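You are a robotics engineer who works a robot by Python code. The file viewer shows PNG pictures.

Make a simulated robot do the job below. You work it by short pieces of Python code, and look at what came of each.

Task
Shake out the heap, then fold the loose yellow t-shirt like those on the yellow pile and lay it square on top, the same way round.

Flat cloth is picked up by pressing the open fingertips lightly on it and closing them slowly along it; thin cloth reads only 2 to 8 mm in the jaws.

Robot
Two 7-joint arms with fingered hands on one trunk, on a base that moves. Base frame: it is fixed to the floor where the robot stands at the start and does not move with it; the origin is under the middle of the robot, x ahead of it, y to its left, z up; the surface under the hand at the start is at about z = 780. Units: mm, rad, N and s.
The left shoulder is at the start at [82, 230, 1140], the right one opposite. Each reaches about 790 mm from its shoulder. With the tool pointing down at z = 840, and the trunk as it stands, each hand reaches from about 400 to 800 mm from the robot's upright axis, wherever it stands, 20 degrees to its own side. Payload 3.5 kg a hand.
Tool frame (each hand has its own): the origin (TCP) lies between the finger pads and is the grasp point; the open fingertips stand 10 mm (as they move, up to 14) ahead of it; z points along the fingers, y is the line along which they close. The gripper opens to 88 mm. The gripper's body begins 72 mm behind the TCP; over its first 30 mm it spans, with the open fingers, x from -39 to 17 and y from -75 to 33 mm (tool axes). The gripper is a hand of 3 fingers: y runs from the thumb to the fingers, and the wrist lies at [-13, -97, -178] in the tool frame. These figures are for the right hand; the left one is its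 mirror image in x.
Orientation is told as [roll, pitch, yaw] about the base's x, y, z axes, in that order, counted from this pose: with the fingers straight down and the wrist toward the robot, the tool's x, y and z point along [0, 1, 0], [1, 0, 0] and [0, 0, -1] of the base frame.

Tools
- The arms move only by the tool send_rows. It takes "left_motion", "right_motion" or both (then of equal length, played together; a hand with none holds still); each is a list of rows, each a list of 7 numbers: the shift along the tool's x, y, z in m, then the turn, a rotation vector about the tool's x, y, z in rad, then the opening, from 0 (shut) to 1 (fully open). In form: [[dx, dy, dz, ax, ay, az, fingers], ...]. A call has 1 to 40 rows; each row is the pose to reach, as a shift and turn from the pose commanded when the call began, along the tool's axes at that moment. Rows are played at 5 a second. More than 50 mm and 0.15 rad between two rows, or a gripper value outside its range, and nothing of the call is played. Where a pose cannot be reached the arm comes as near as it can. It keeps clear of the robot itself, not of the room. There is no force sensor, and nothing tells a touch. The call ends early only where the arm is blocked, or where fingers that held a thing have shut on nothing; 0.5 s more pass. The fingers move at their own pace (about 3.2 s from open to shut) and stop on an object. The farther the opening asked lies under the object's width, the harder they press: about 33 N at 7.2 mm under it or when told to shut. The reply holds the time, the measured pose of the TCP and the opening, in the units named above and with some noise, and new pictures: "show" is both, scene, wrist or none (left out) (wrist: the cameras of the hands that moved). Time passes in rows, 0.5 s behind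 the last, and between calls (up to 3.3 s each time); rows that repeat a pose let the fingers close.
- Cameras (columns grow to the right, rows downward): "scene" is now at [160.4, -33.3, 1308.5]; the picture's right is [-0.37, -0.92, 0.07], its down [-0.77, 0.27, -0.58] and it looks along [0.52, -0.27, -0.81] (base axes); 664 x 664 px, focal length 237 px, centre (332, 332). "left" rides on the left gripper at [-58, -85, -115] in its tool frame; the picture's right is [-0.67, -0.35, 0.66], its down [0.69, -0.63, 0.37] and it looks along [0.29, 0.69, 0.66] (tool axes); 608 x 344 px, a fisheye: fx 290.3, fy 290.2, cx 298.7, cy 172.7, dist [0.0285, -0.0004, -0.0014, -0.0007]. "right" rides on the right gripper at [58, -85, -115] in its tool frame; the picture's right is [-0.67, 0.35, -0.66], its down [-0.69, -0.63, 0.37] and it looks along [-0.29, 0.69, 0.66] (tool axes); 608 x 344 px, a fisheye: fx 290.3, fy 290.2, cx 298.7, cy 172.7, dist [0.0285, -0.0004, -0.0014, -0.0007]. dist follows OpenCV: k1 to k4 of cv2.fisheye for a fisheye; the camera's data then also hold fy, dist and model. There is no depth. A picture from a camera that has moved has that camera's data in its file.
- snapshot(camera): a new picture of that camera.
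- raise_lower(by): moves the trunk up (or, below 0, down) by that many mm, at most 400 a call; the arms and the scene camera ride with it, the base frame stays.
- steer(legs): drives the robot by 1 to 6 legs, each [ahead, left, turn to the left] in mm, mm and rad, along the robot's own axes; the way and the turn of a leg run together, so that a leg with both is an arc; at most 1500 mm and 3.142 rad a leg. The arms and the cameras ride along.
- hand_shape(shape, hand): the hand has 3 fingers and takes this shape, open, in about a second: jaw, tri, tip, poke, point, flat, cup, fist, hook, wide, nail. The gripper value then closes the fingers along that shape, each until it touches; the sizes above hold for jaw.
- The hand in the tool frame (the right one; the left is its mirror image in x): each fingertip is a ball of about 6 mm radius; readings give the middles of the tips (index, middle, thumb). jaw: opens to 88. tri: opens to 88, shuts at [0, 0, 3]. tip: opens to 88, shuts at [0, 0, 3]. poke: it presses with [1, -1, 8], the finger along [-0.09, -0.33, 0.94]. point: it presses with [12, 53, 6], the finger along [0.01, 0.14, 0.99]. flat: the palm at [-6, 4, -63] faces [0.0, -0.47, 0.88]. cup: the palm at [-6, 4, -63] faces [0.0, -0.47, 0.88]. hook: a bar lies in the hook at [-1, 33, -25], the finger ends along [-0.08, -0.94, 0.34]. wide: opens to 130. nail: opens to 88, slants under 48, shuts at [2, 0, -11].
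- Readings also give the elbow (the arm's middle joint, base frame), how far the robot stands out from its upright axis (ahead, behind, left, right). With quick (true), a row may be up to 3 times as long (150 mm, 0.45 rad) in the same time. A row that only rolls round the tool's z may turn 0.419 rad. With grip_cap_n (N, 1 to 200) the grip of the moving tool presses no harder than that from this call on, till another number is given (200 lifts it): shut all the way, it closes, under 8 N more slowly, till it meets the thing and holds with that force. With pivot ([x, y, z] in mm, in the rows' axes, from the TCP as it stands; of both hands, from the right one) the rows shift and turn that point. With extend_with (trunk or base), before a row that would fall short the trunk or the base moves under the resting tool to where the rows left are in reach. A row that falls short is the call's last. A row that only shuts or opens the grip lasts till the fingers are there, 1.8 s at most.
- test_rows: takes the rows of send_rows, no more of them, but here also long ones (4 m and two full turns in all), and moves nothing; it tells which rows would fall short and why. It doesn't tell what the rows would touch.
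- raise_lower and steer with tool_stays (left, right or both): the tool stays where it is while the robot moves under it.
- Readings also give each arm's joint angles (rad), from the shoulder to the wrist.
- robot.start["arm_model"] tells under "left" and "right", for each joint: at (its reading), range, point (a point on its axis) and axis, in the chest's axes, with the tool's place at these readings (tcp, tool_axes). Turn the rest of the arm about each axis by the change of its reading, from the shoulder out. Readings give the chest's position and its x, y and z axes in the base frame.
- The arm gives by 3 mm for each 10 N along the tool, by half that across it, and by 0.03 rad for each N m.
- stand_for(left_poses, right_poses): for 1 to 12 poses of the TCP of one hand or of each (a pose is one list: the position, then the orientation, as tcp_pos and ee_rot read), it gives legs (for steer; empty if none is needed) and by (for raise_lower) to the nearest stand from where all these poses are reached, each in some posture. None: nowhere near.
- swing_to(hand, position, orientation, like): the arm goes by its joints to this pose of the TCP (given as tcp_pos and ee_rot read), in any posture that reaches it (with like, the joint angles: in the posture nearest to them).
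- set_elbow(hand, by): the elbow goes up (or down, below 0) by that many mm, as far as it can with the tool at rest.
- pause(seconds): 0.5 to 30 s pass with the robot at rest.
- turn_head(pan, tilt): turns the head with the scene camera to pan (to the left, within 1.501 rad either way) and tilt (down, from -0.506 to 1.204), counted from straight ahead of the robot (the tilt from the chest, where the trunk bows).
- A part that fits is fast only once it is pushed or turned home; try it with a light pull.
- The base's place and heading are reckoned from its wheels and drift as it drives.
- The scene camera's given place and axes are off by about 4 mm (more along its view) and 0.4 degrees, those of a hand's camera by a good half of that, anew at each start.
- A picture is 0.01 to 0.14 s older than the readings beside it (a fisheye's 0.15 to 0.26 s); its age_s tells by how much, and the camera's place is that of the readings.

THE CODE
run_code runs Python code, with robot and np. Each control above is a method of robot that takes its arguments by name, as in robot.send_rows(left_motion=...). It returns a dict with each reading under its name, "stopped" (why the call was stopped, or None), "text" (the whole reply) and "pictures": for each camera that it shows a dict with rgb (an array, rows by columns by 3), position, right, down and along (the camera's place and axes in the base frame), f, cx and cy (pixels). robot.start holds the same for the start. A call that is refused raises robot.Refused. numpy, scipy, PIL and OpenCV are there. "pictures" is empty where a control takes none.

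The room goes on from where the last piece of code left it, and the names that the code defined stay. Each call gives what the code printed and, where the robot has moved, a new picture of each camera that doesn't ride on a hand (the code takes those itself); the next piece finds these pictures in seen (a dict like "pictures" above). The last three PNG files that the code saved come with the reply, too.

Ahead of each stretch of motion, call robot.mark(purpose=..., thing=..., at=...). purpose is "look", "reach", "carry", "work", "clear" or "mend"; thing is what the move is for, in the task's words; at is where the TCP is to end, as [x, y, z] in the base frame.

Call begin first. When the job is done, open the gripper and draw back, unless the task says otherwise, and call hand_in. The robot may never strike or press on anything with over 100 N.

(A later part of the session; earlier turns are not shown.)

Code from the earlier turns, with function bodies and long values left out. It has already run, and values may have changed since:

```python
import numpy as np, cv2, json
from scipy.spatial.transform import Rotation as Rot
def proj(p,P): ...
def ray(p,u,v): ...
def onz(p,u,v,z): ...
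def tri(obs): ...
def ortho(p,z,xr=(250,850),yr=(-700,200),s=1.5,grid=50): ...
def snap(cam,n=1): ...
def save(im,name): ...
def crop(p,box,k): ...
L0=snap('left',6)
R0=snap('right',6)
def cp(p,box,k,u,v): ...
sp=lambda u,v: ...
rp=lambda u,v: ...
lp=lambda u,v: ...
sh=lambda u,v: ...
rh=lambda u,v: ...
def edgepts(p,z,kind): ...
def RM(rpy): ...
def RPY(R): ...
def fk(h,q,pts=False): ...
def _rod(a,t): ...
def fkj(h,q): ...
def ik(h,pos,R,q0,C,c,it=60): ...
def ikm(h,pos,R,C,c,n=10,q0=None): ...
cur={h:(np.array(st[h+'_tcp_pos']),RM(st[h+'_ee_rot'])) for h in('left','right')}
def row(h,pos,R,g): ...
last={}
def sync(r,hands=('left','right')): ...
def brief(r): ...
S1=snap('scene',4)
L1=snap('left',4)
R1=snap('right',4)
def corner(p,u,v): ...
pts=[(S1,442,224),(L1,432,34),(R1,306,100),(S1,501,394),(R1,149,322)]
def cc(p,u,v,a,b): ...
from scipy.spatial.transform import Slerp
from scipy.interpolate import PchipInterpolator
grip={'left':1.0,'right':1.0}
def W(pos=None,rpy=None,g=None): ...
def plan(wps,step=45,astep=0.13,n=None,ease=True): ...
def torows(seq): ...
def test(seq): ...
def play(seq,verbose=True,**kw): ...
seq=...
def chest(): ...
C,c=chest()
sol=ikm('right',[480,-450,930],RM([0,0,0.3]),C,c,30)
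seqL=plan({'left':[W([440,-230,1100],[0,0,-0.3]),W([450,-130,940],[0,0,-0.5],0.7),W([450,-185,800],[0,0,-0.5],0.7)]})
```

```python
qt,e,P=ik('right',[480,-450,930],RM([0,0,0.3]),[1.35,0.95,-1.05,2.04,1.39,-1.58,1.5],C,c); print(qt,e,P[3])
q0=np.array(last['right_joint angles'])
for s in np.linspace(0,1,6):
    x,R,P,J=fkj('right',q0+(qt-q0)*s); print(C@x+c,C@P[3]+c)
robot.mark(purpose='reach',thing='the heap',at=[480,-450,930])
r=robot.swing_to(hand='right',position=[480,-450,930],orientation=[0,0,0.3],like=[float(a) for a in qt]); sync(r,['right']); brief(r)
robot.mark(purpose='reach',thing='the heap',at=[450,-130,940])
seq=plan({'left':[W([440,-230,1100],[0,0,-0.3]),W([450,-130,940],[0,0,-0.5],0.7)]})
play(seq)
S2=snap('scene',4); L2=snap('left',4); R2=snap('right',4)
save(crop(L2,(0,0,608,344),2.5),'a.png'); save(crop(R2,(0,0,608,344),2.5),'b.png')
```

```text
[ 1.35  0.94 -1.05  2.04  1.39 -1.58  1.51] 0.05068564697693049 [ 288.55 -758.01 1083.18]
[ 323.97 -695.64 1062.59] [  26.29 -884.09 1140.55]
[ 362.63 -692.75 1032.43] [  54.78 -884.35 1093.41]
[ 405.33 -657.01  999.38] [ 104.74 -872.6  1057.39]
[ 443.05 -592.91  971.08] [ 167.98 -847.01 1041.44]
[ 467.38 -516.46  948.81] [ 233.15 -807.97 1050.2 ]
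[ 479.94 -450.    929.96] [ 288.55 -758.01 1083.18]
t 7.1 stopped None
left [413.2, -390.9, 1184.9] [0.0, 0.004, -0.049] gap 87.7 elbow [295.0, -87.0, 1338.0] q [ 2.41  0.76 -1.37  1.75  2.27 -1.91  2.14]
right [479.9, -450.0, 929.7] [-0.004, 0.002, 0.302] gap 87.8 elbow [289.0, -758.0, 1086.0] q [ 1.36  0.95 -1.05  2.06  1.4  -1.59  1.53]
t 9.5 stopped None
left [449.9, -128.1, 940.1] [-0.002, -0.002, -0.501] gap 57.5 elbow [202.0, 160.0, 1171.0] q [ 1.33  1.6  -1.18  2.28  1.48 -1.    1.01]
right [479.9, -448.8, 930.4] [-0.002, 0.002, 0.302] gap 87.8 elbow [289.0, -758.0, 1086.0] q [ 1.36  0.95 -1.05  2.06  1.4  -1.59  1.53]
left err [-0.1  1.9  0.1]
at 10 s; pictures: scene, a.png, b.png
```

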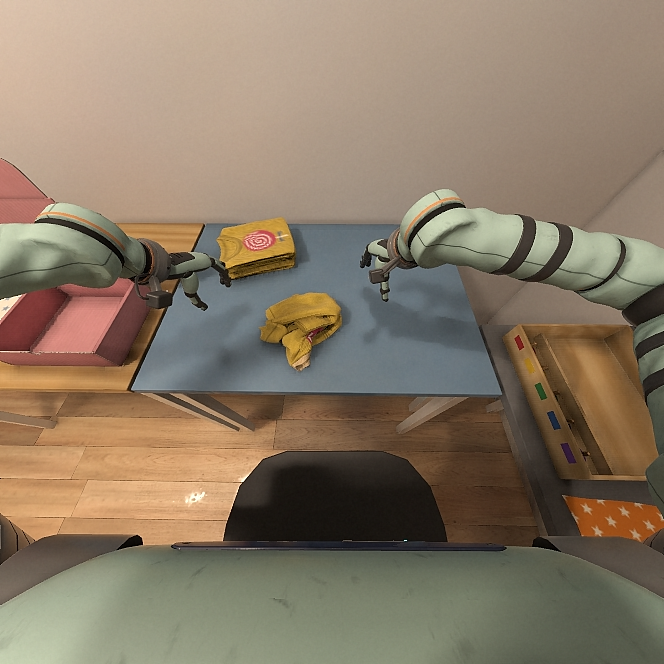

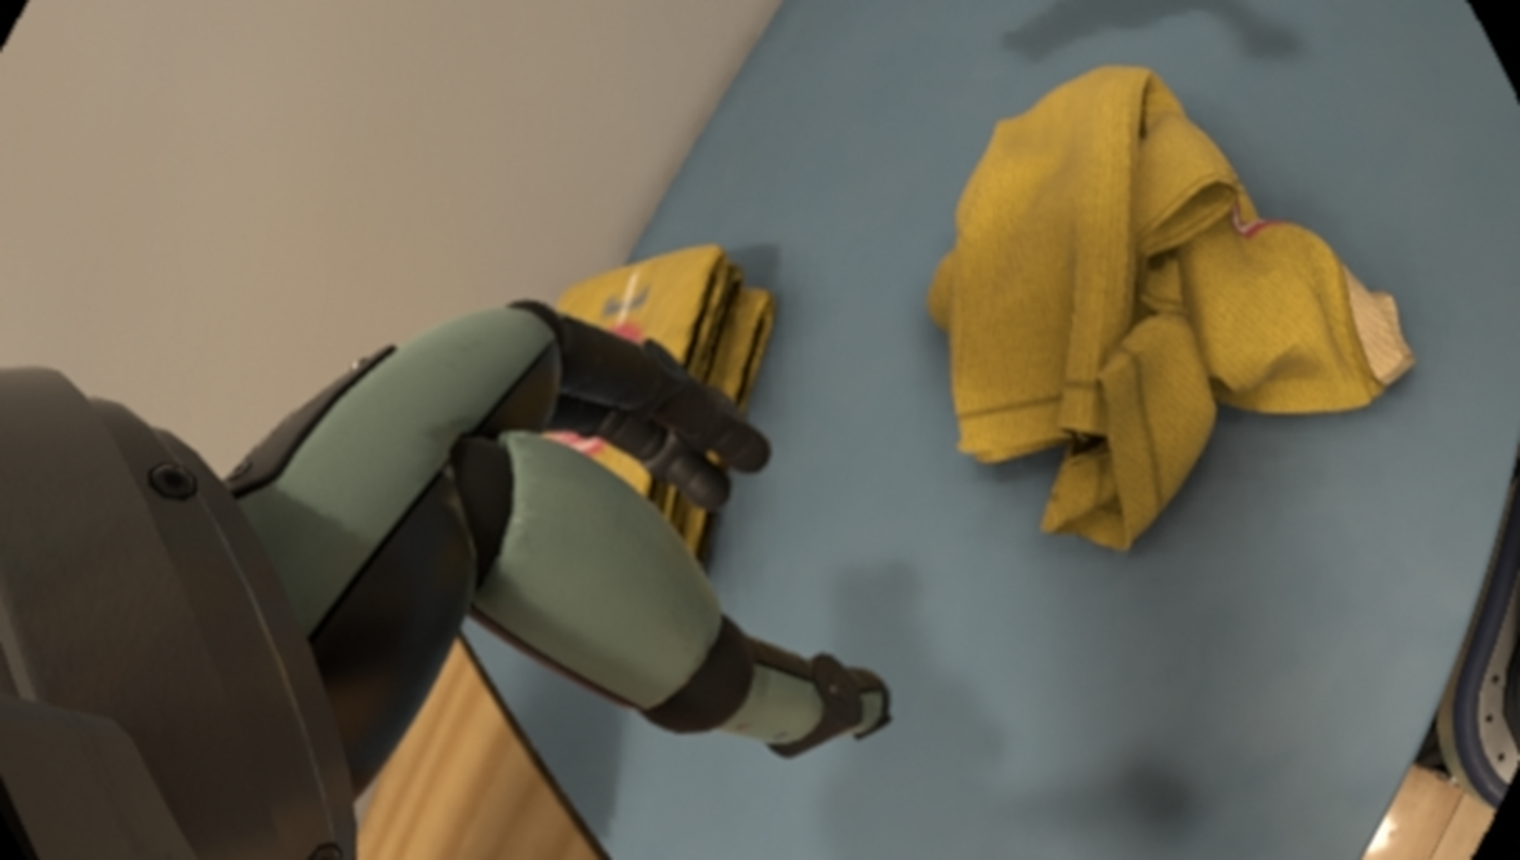

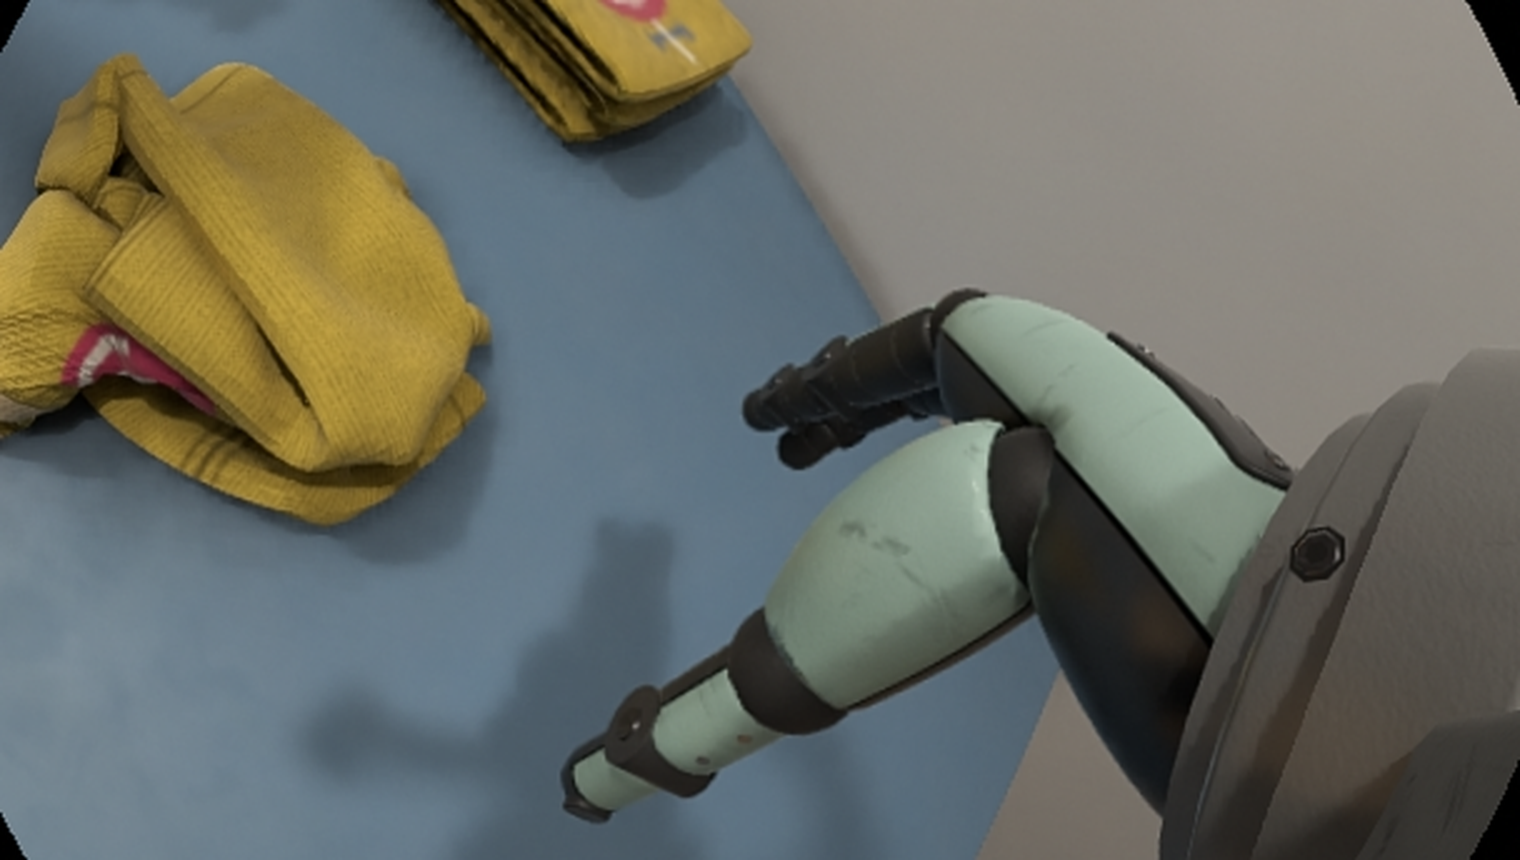

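```python
def enh(im,g=0.75):
    lab=cv2.cvtColor(im,cv2.COLOR_RGB2LAB); lab[...,0]=cv2.createCLAHE(2.5,(4,4)).apply(lab[...,0]); return cv2.cvtColor(lab,cv2.COLOR_LAB2RGB)
save(enh(crop(L2,(360,15,580,230),6)),'a.png'); save(enh(crop(R2,(0,10,210,220),6)),'b.png')
print(last['robot x, y, heading'],last['left_fingertips'])
```

```text
[-25.7, -341.0, -0.059] [[-4.8, 34.4, 3.9], [8.9, 34.9, 4.1], [-0.2, -33.6, 3.0]]
at 10 s; pictures: a.png, b.png
```

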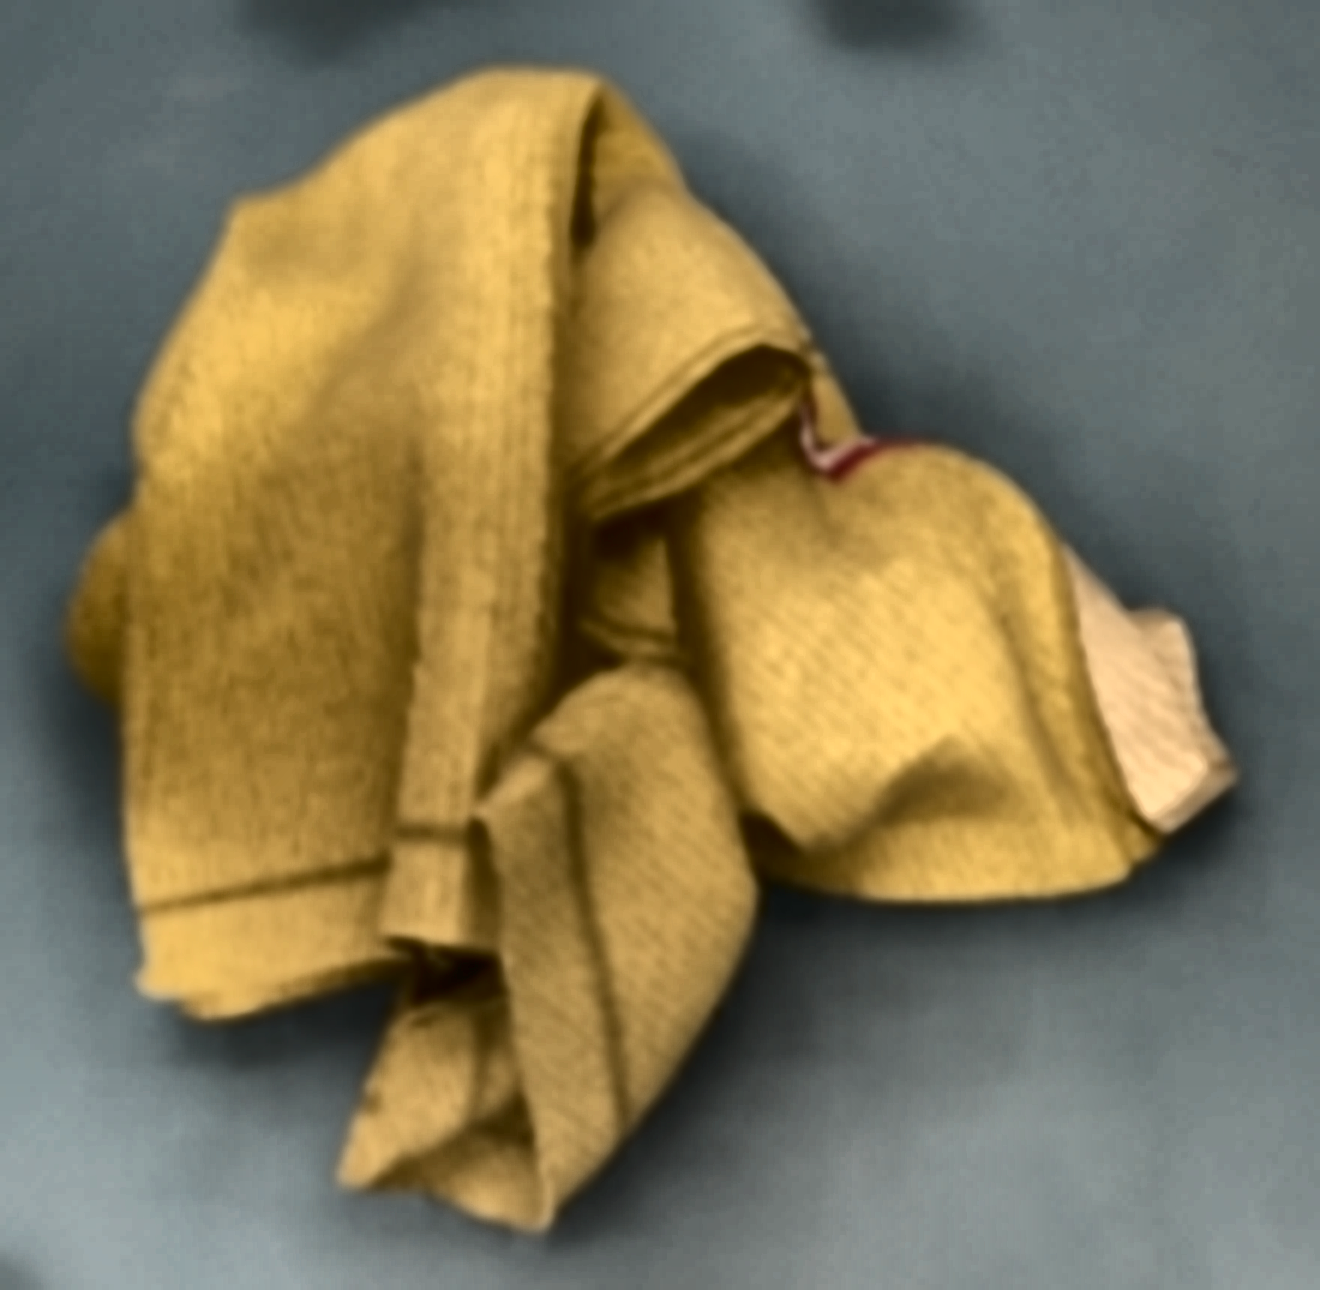

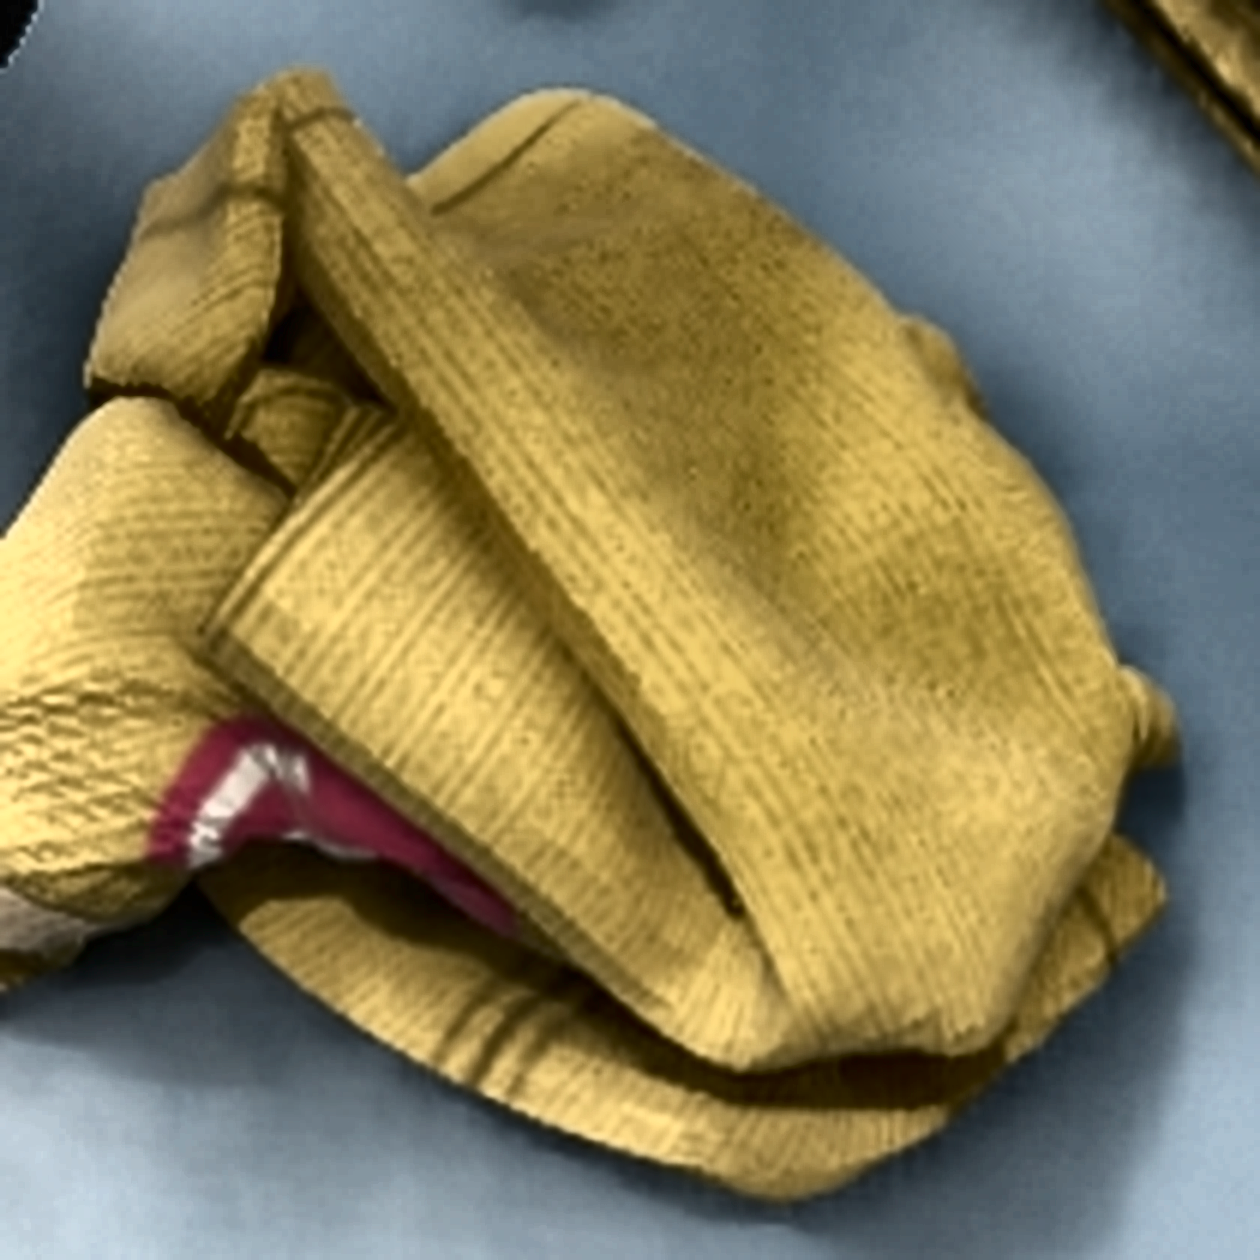

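```python
l2=lambda u,v:cp(L2,(360,15),6,u,v); r2=lambda u,v:cp(R2,(0,10),6,u,v); s1=lambda u,v:cp(S1,(250,283),12,u,v)
r1=lambda u,v:cp(R1,(0,0),6,u-720,v); l1=lambda u,v:cp(L1,(335,220),6,u,v)
for n,o in dict(
  arm2=[r2(478,1088),r1(897,360),s1(912,660),l1(605,400),rh(745,945)],
  elbow2=[r2(790,1200),r1(1078,385),l1(628,235),s1(1095,505)],
  tip2=[r2(1165,893),r1(1283,207),l1(432,65)],
  neck1=[l2(1165,830),s1(497,982),rh(168,935),sh(697,990)],
  neck1b=[l2(1238,775),s1(580,1058),rh(190,1050)],
  h2=[l2(545,1228),rh(123,352),lp(990,840),sh(182,820)],
  h3=[l2(342,1185),rh(225,222),lp(912,772),s1(100,540)],
  pr=[l2(835,478),r2(235,720),s1(672,650),rh(540,797)],
  pil=[(R2,568/2.5-.5,141/2.5-.5),(L2,772/2.5-.5,310/2.5-.5),rp(865,970)],
  ).items(): print(n,*tri(o))
save(np.hstack([ortho(p,800,(320,600),(-420,-150),2.0,20) for p in (S2,L2,R2)]),'a.png')
save(np.hstack([ortho(p,800,(320,600),(-420,-150),2.0,20) for p in (L0,R0,L1)]),'b.png')
```

```text
arm2 [ 426.09 -349.06  792.1 ] [array([0.9, 1.7]), array([ 1.5, -1.1]), array([ 0.3, -0. ]), array([-0.8,  1.3]), array([-1.1,  0.8])]
elbow2 [ 458.45 -386.22  793.99] [array([1.8, 3.1]), array([ 1. , -1.8]), array([0.3, 0.4]), array([-0.9,  0.8])]
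tip2 [ 541.58 -370.48  793.87] [array([0.8, 2.2]), array([ 0.6, -0.4]), array([-0.8,  1.3])]
neck1 [ 353.88 -265.15  799.46] [array([-0.4, -5.3]), array([-0.7,  0.7]), array([0.6, 0.3]), array([-1.3,  0.7])]
neck1b [ 343.62 -279.92  784.64] [array([-0.6, -1.1]), array([-0.4,  0.7]), array([ 0.4, -0.3])]
h2 [ 428.75 -183.16  795.77] [array([ 0.6, -5. ]), array([ 0.3, -0.5]), array([0.4, 1.3]), array([-1.3,  0.5])]
h3 [ 464.2  -177.58  793.45] [array([ 0.1, -2.8]), array([0.9, 0.4]), array([-0.7,  2.4]), array([-0.1, -0.2])]
pr [ 411.83 -298.73  822.15] [array([-1.2, -2.5]), array([1.5, 1.6]), array([-1.3,  0.7]), array([-0.3,  0.4])]
pil [ 681.58 -253.4   785.82] [array([2.2, 1.4]), array([-0.1, -2.6]), array([-3.8, -1.1])]
at 10 s; pictures: a.png, b.png
```

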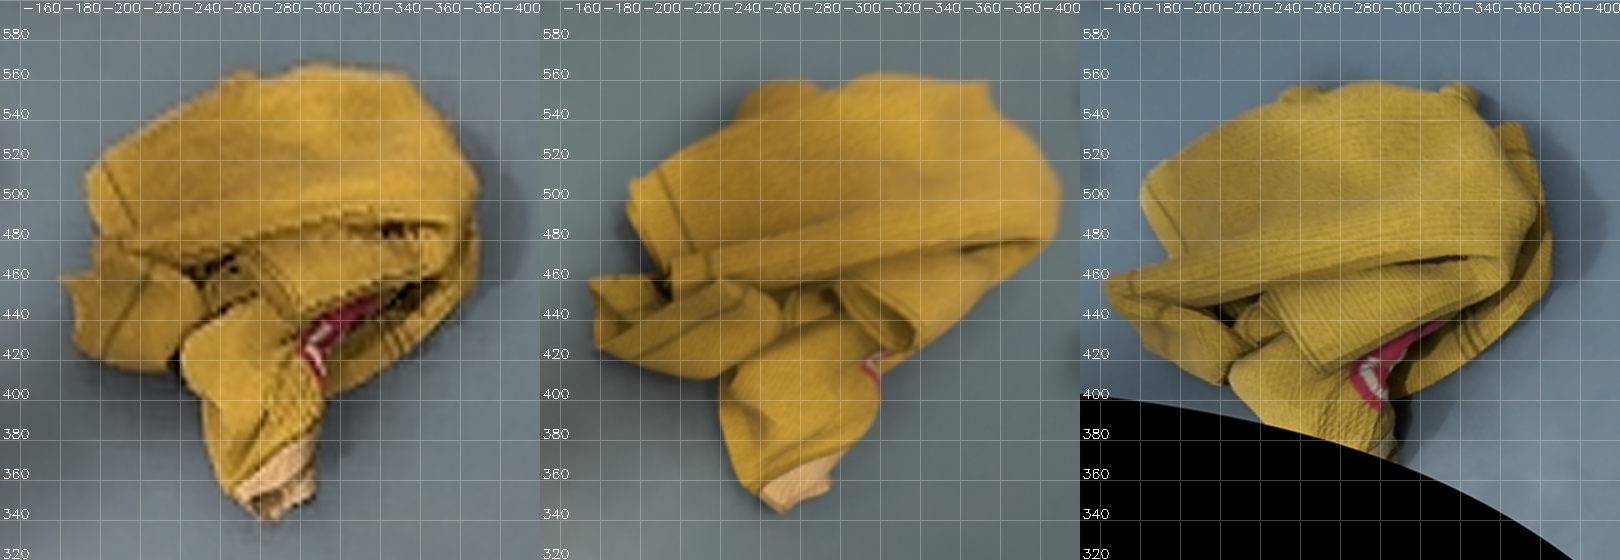

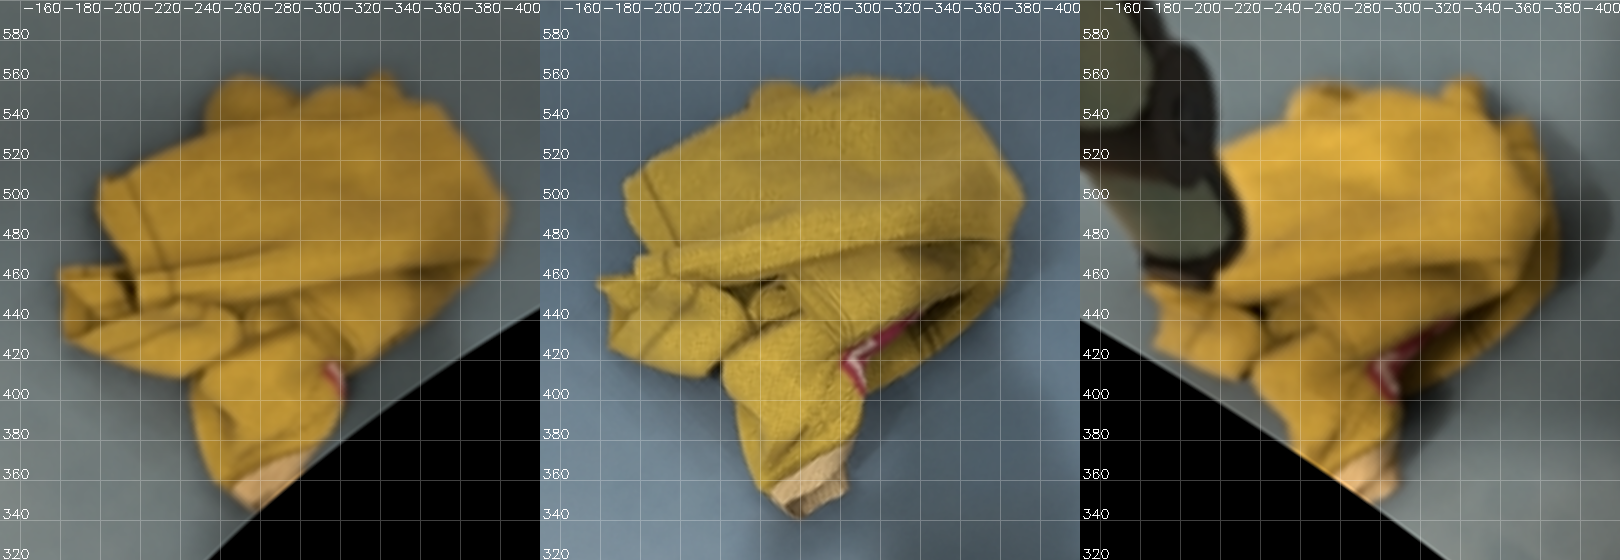

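```python
robot.mark(purpose='reach',thing='the heap (shoulder of the t-shirt)',at=[395,-252,794])
seq=plan({'left':[W([400,-235,865],[0,0,-1.15],0.55),W([395,-252,825],[0,0,-1.19],0.55),W([395,-252,796],None,0.55)]},step=35)
if test(seq): r=play(seq); print(r['left_fingertips'])
S=snap('scene',2); L=snap('left',2); R=snap('right',2)
save(crop(L,(0,0,608,344),2),'a.png'); save(crop(S,(220,250,420,400),6),'b.png')
```

```text
TEST 8 rows: every row is in reach
left fingertips at the last pose, as now bent (base frame): [[402.0, -285.0, 793.0], [415.0, -280.0, 793.0], [382.0, -220.0, 794.0]]
t 11.6 stopped None
left [394.8, -251.4, 797.6] [0.0, -0.004, -1.194] gap 48.5 elbow [276.0, 105.0, 1055.0] q [ 1.11  1.14 -1.29  2.14  1.28 -0.81  0.42]
right [479.4, -449.0, 930.8] [-0.002, 0.002, 0.3] gap 87.8 elbow [289.0, -758.0, 1086.0] q [ 1.36  0.95 -1.05  2.06  1.4  -1.59  1.53]
left err [-0.2  0.6  1.6]
[[-5.0, 29.4, 2.5], [8.8, 30.0, 3.2], [-0.1, -31.1, 2.5]]
at 12 s; pictures: scene, a.png, b.png
```

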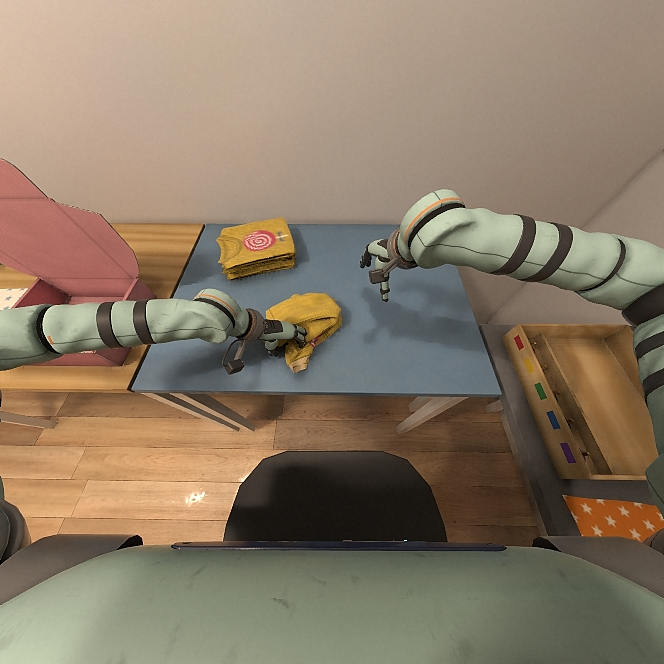

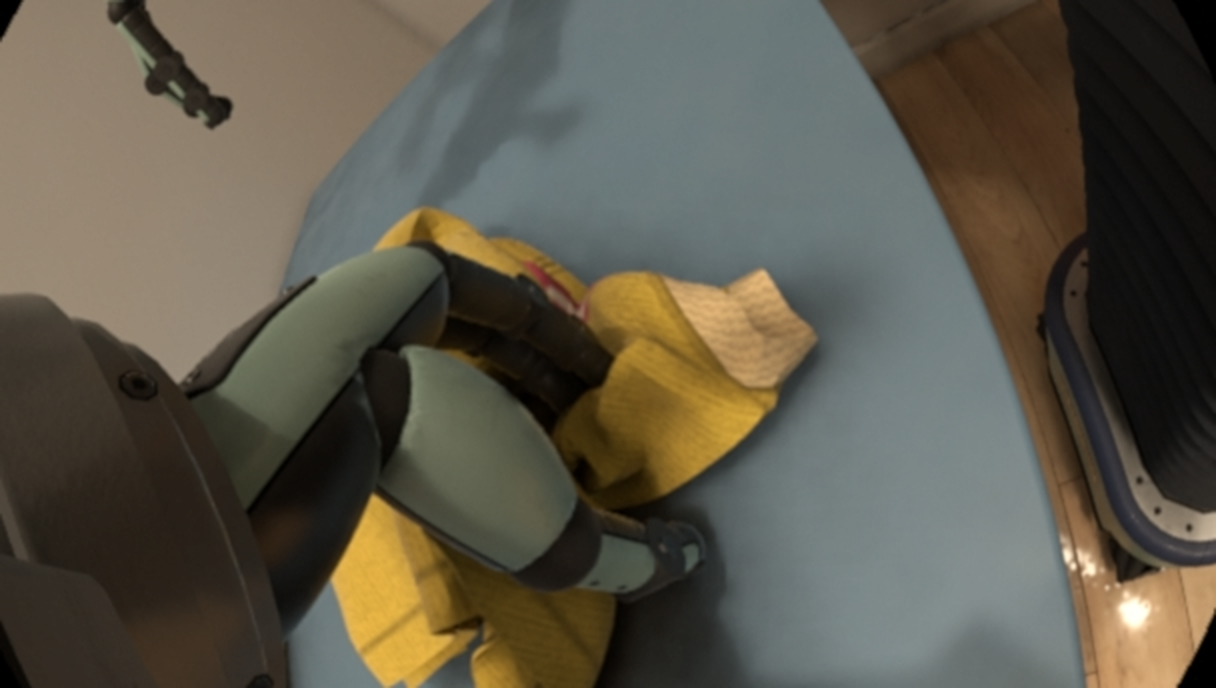

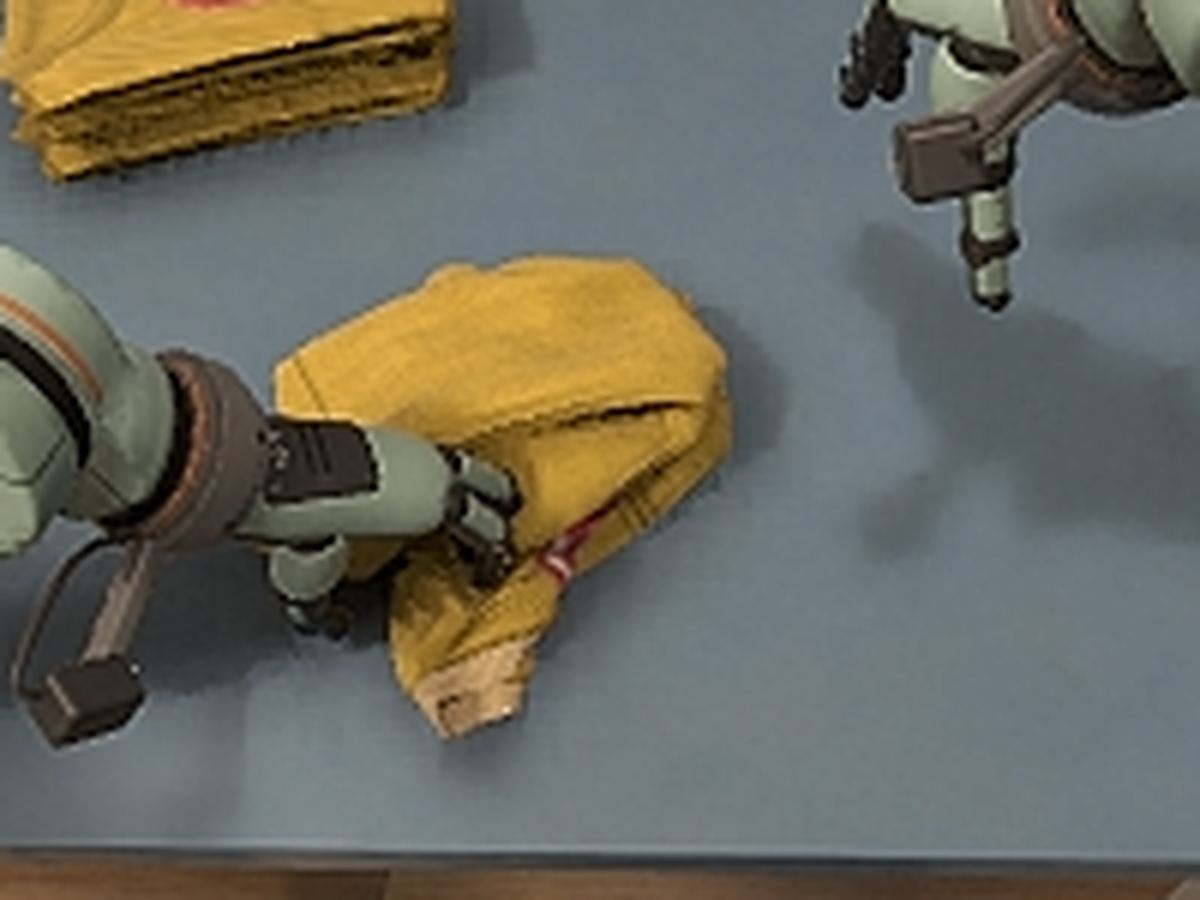

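```python
def closeseq(hands,n=7,g1=0.0,dz=0.0,hold=1):
    return {h:[(cur[h][0]+[0,0,dz*(i+1)/n],cur[h][1],grip[h]+(g1-grip[h])*(i+1)/n) for i in range(n)]+[(cur[h][0]+[0,0,dz],cur[h][1],g1)]*hold for h in hands}
robot.mark(purpose='reach',thing='the heap (shoulder of the t-shirt)',at=[395,-252,796])
r=play(closeseq(['left'],n=5,hold=0)); print(r['left_fingertips'])
robot.mark(purpose='work',thing='the heap',at=[395,-235,900])
seq=plan({'left':[W([395,-248,830]),W([400,-230,900],[0,0,-0.8])]},step=30)
r=play(seq)
S=snap('scene',2); L=snap('left',2); R=snap('right',2)
save(np.vstack([crop(L,(0,0,608,344),2),crop(R,(0,0,608,344),2)]),'a.png'); save(crop(S,(220,250,420,400),6),'b.png')
```

```text
t 14.4 stopped None
left [395.2, -251.0, 796.4] [0.0, 0.002, -1.194] gap 8.9 elbow [276.0, 105.0, 1054.0] q [ 1.11  1.14 -1.29  2.14  1.28 -0.81  0.42]
right [479.9, -449.1, 930.5] [0.0, 0.002, 0.302] gap 87.8 elbow [289.0, -758.0, 1086.0] q [ 1.36  0.95 -1.05  2.06  1.4  -1.59  1.53]
left err [0.2 1.  0.4]
[[-3.5, 9.0, 2.3], [8.5, 8.9, 1.1], [-0.9, -4.3, -0.7]]
t 16.6 stopped None
left [398.6, -229.5, 901.2] [-0.002, 0.0, -0.798] gap 0.6 elbow [264.0, 125.0, 1118.0] q [ 1.28  1.31 -1.17  2.38  1.32 -1.11  1.09]
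right [480.0, -448.9, 930.4] [0.0, 0.002, 0.302] gap 87.8 elbow [289.0, -758.0, 1086.0] q [ 1.36  0.95 -1.05  2.06  1.4  -1.59  1.53]
left err [-1.4  0.5  1.2]
at 17 s; pictures: scene, a.png, b.png
```

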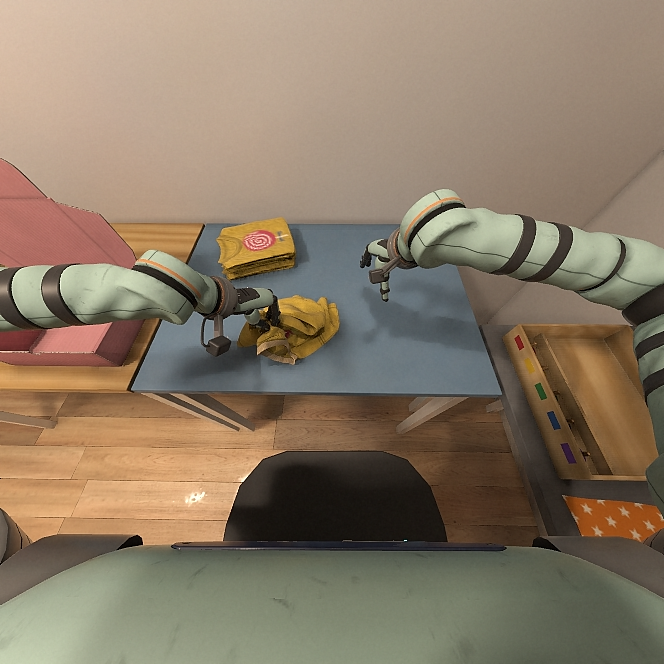

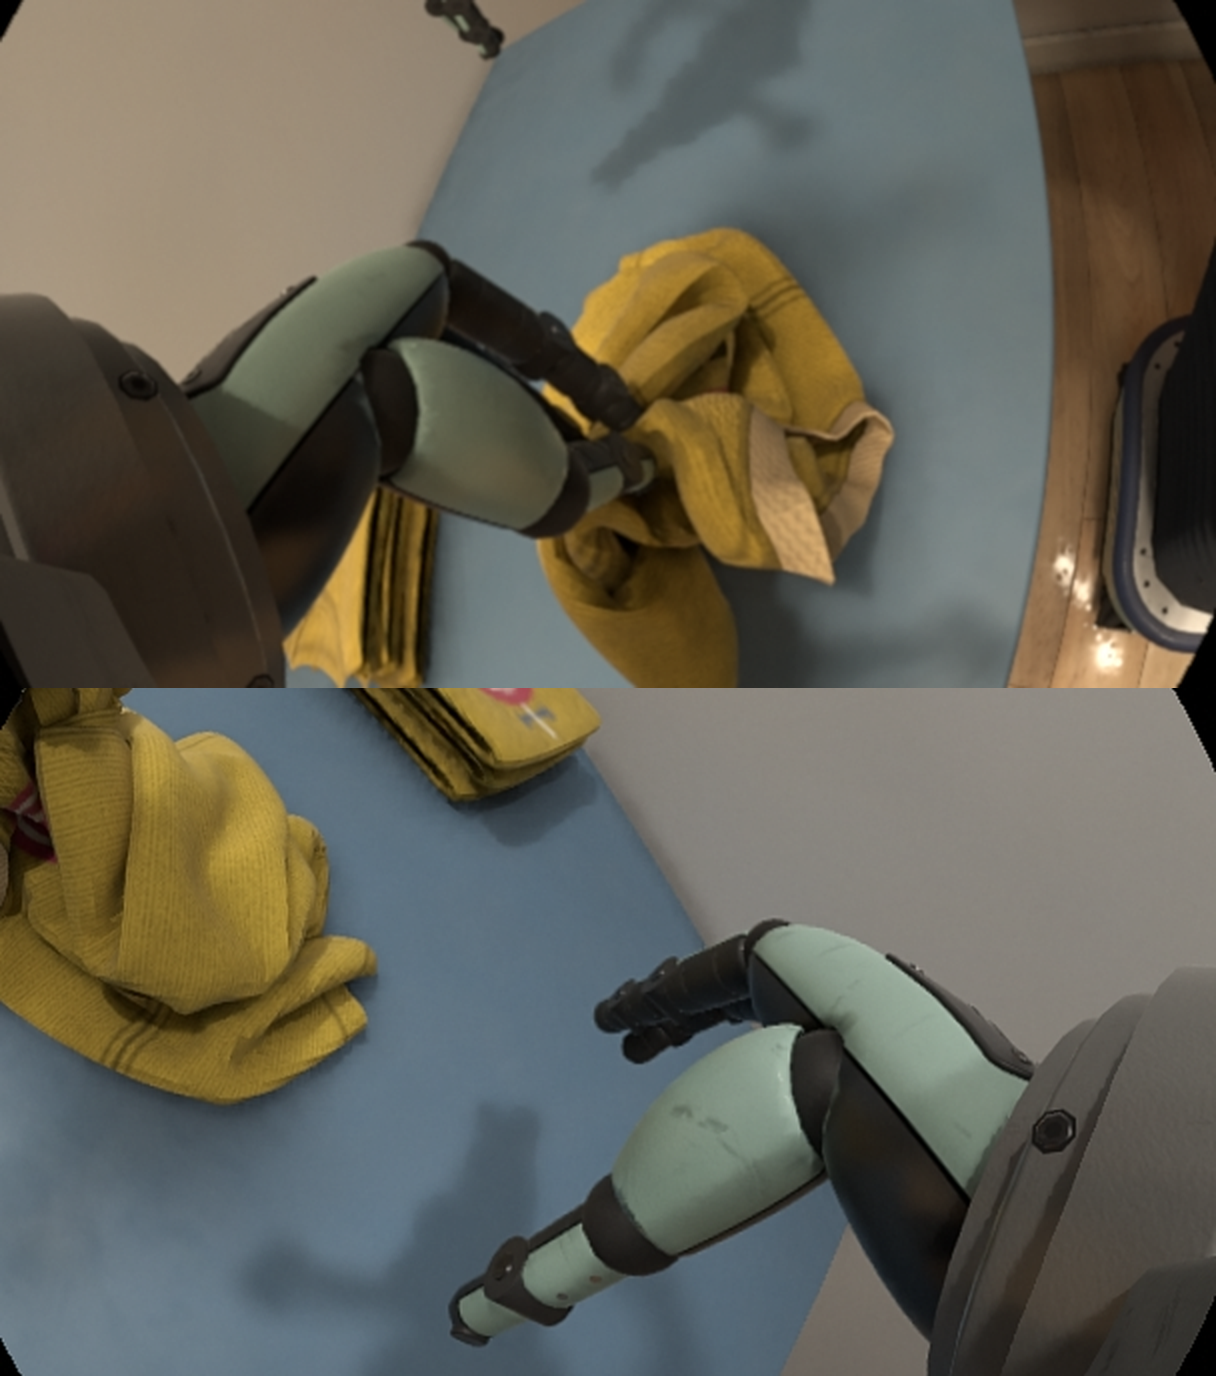

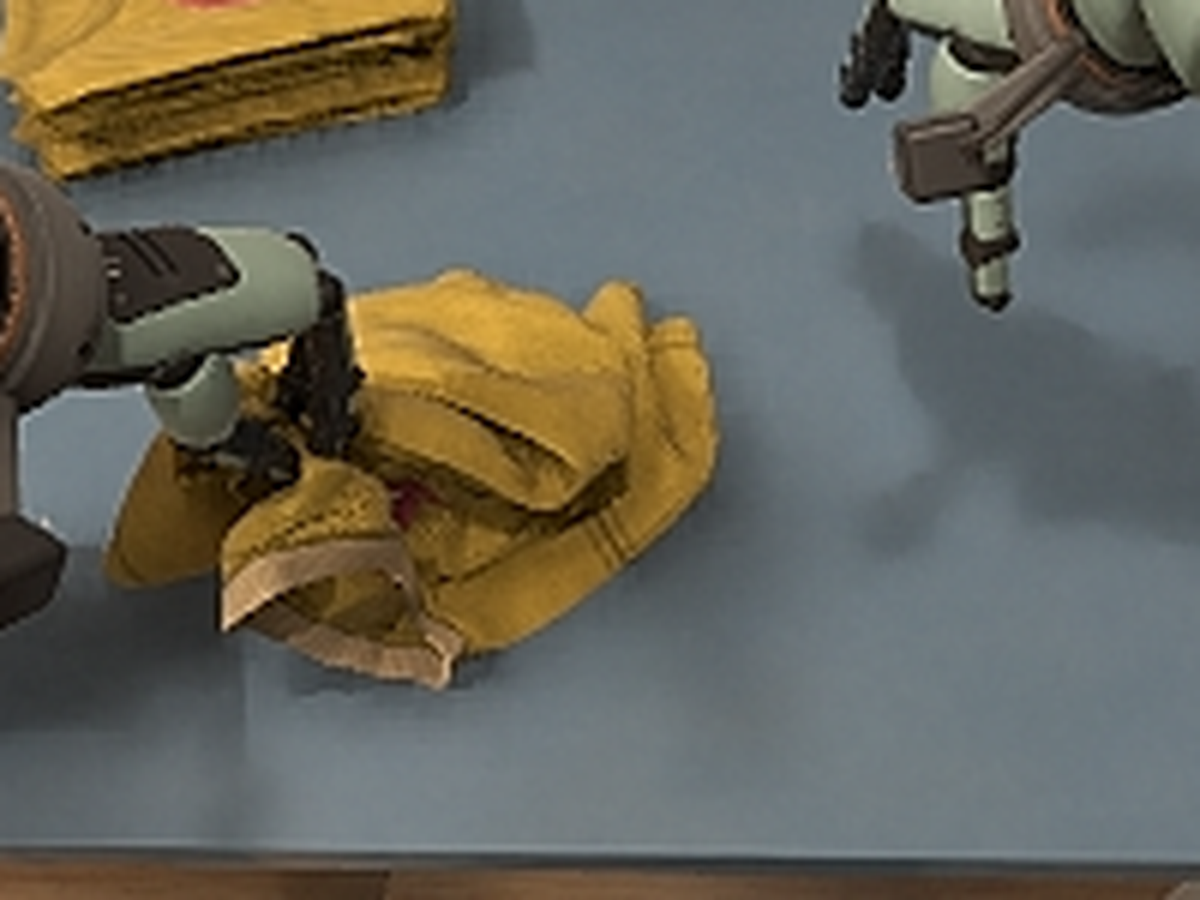

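```python
save(np.hstack([ortho(p,790,(320,600),(-420,-150),2.0,20) for p in (S,L,R)]),'a.png')
save(enh(crop(L,(250,100,460,344),5)),'b.png')
print(last['left_fingertips'])
```

```text
[[-4.4, 7.6, 3.8], [11.6, 5.0, 0.6], [-1.0, -4.4, 1.0]]
at 17 s; pictures: a.png, b.png
```

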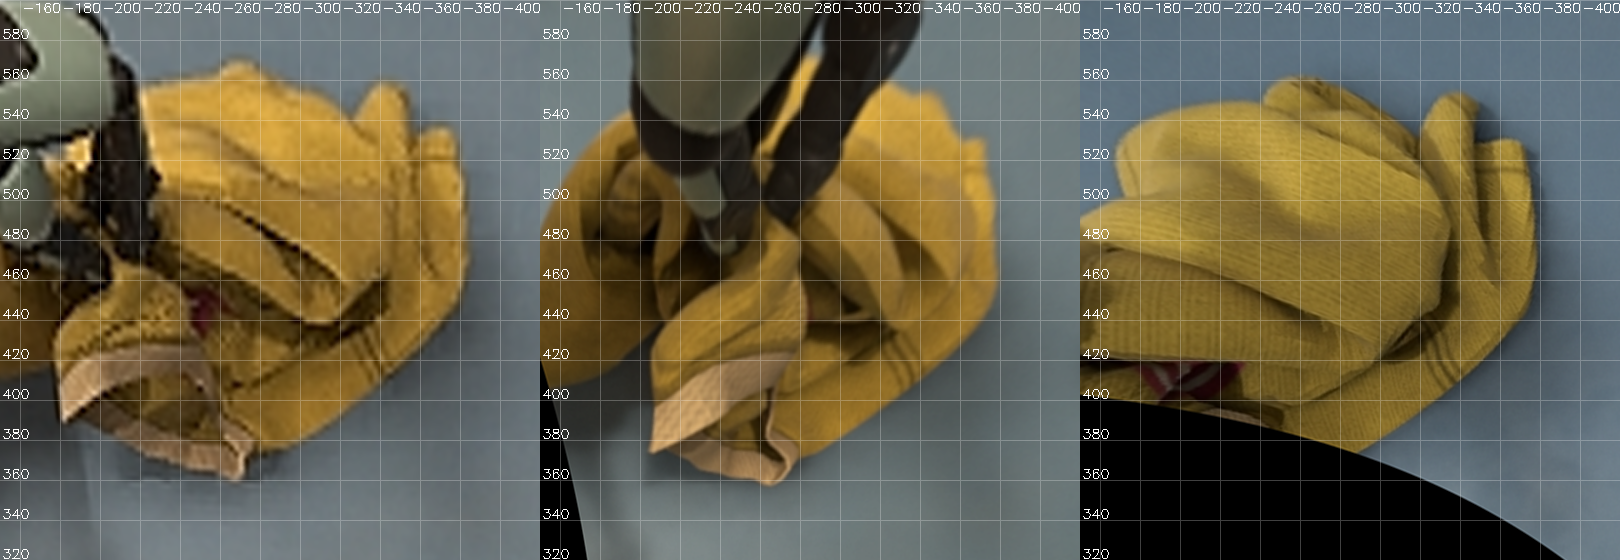

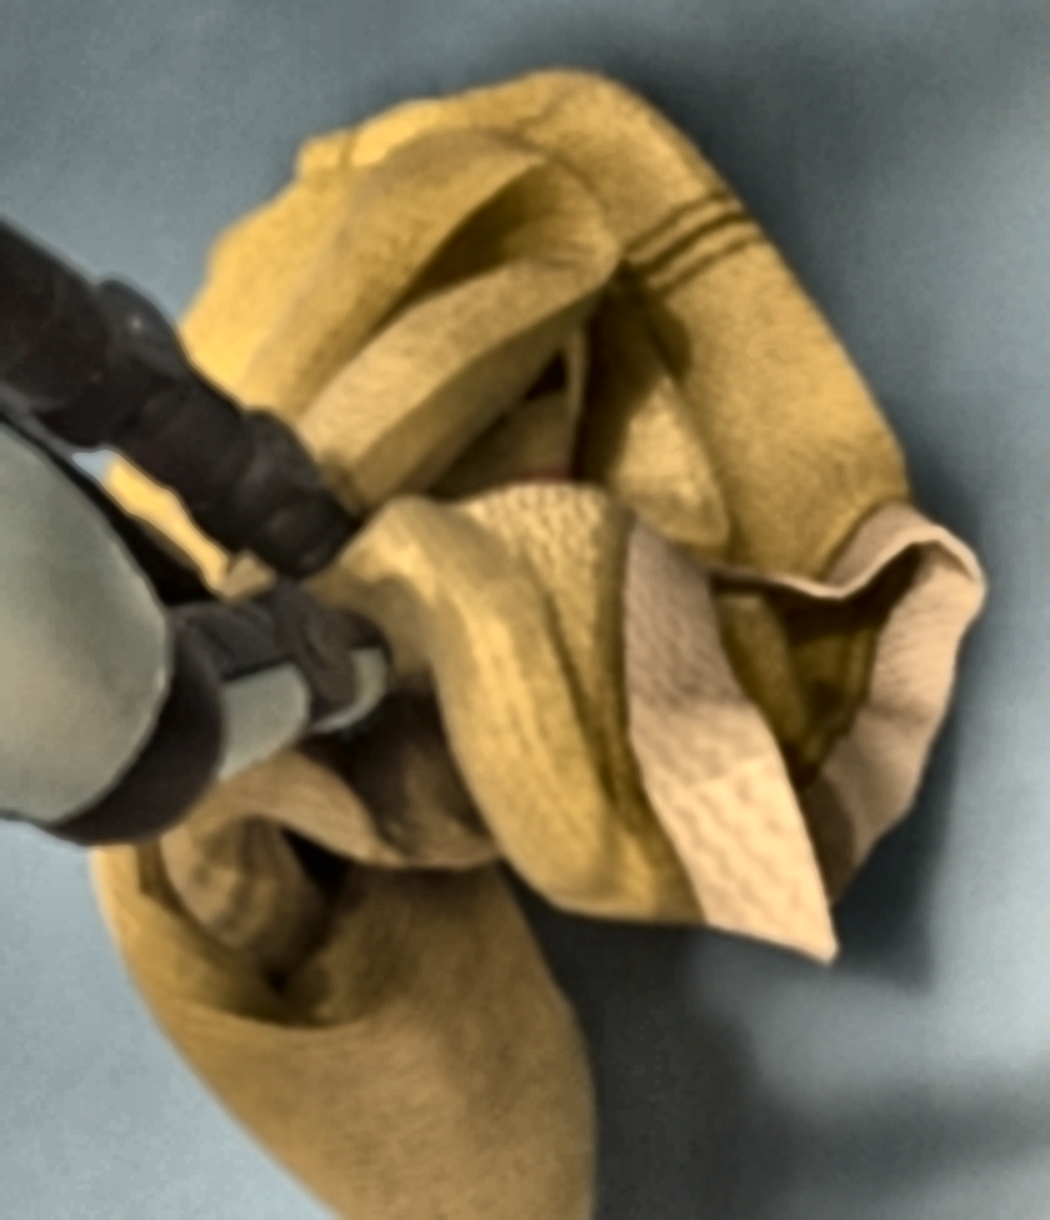

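```python
robot.mark(purpose='reach',thing='the heap (other shoulder of the t-shirt)',at=[406,-314,792])
seq=plan({'right':[W([410,-370,880],[0,0,0.5],0.4),W([400,-319,825],[0,0,0.55],0.35),W([406,-314,792],None,0.35)]},step=25)
if test(seq): r=play(seq); print(r['right_fingertips'])
S=snap('scene',2); L=snap('left',2); R=snap('right',2)
save(np.vstack([crop(L,(0,0,608,344),2),crop(R,(0,0,608,344),2)]),'a.png')
```

```text
TEST 10 rows: every row is in reach
right fingertips at the last pose, as now bent (base frame): [[446.0, -283.0, 791.0], [454.0, -295.0, 790.0], [364.0, -339.0, 792.0]]
t 19.4 stopped None
left [398.5, -229.1, 901.0] [-0.002, 0.0, -0.798] gap 0.0 elbow [264.0, 124.0, 1118.0] q [ 1.28  1.31 -1.17  2.38  1.32 -1.11  1.09]
right [406.5, -311.5, 794.4] [0.003, -0.004, 0.552] gap 31.5 elbow [304.0, -661.0, 983.0] q [ 1.2   0.52 -1.29  1.95  0.95 -1.5   1.55]
right err [0.5 2.5 2.4]
[[4.4, 20.5, 3.5], [-9.2, 21.0, 2.5], [0.6, -22.2, 2.5]]
at 19 s; pictures: scene, a.png
```

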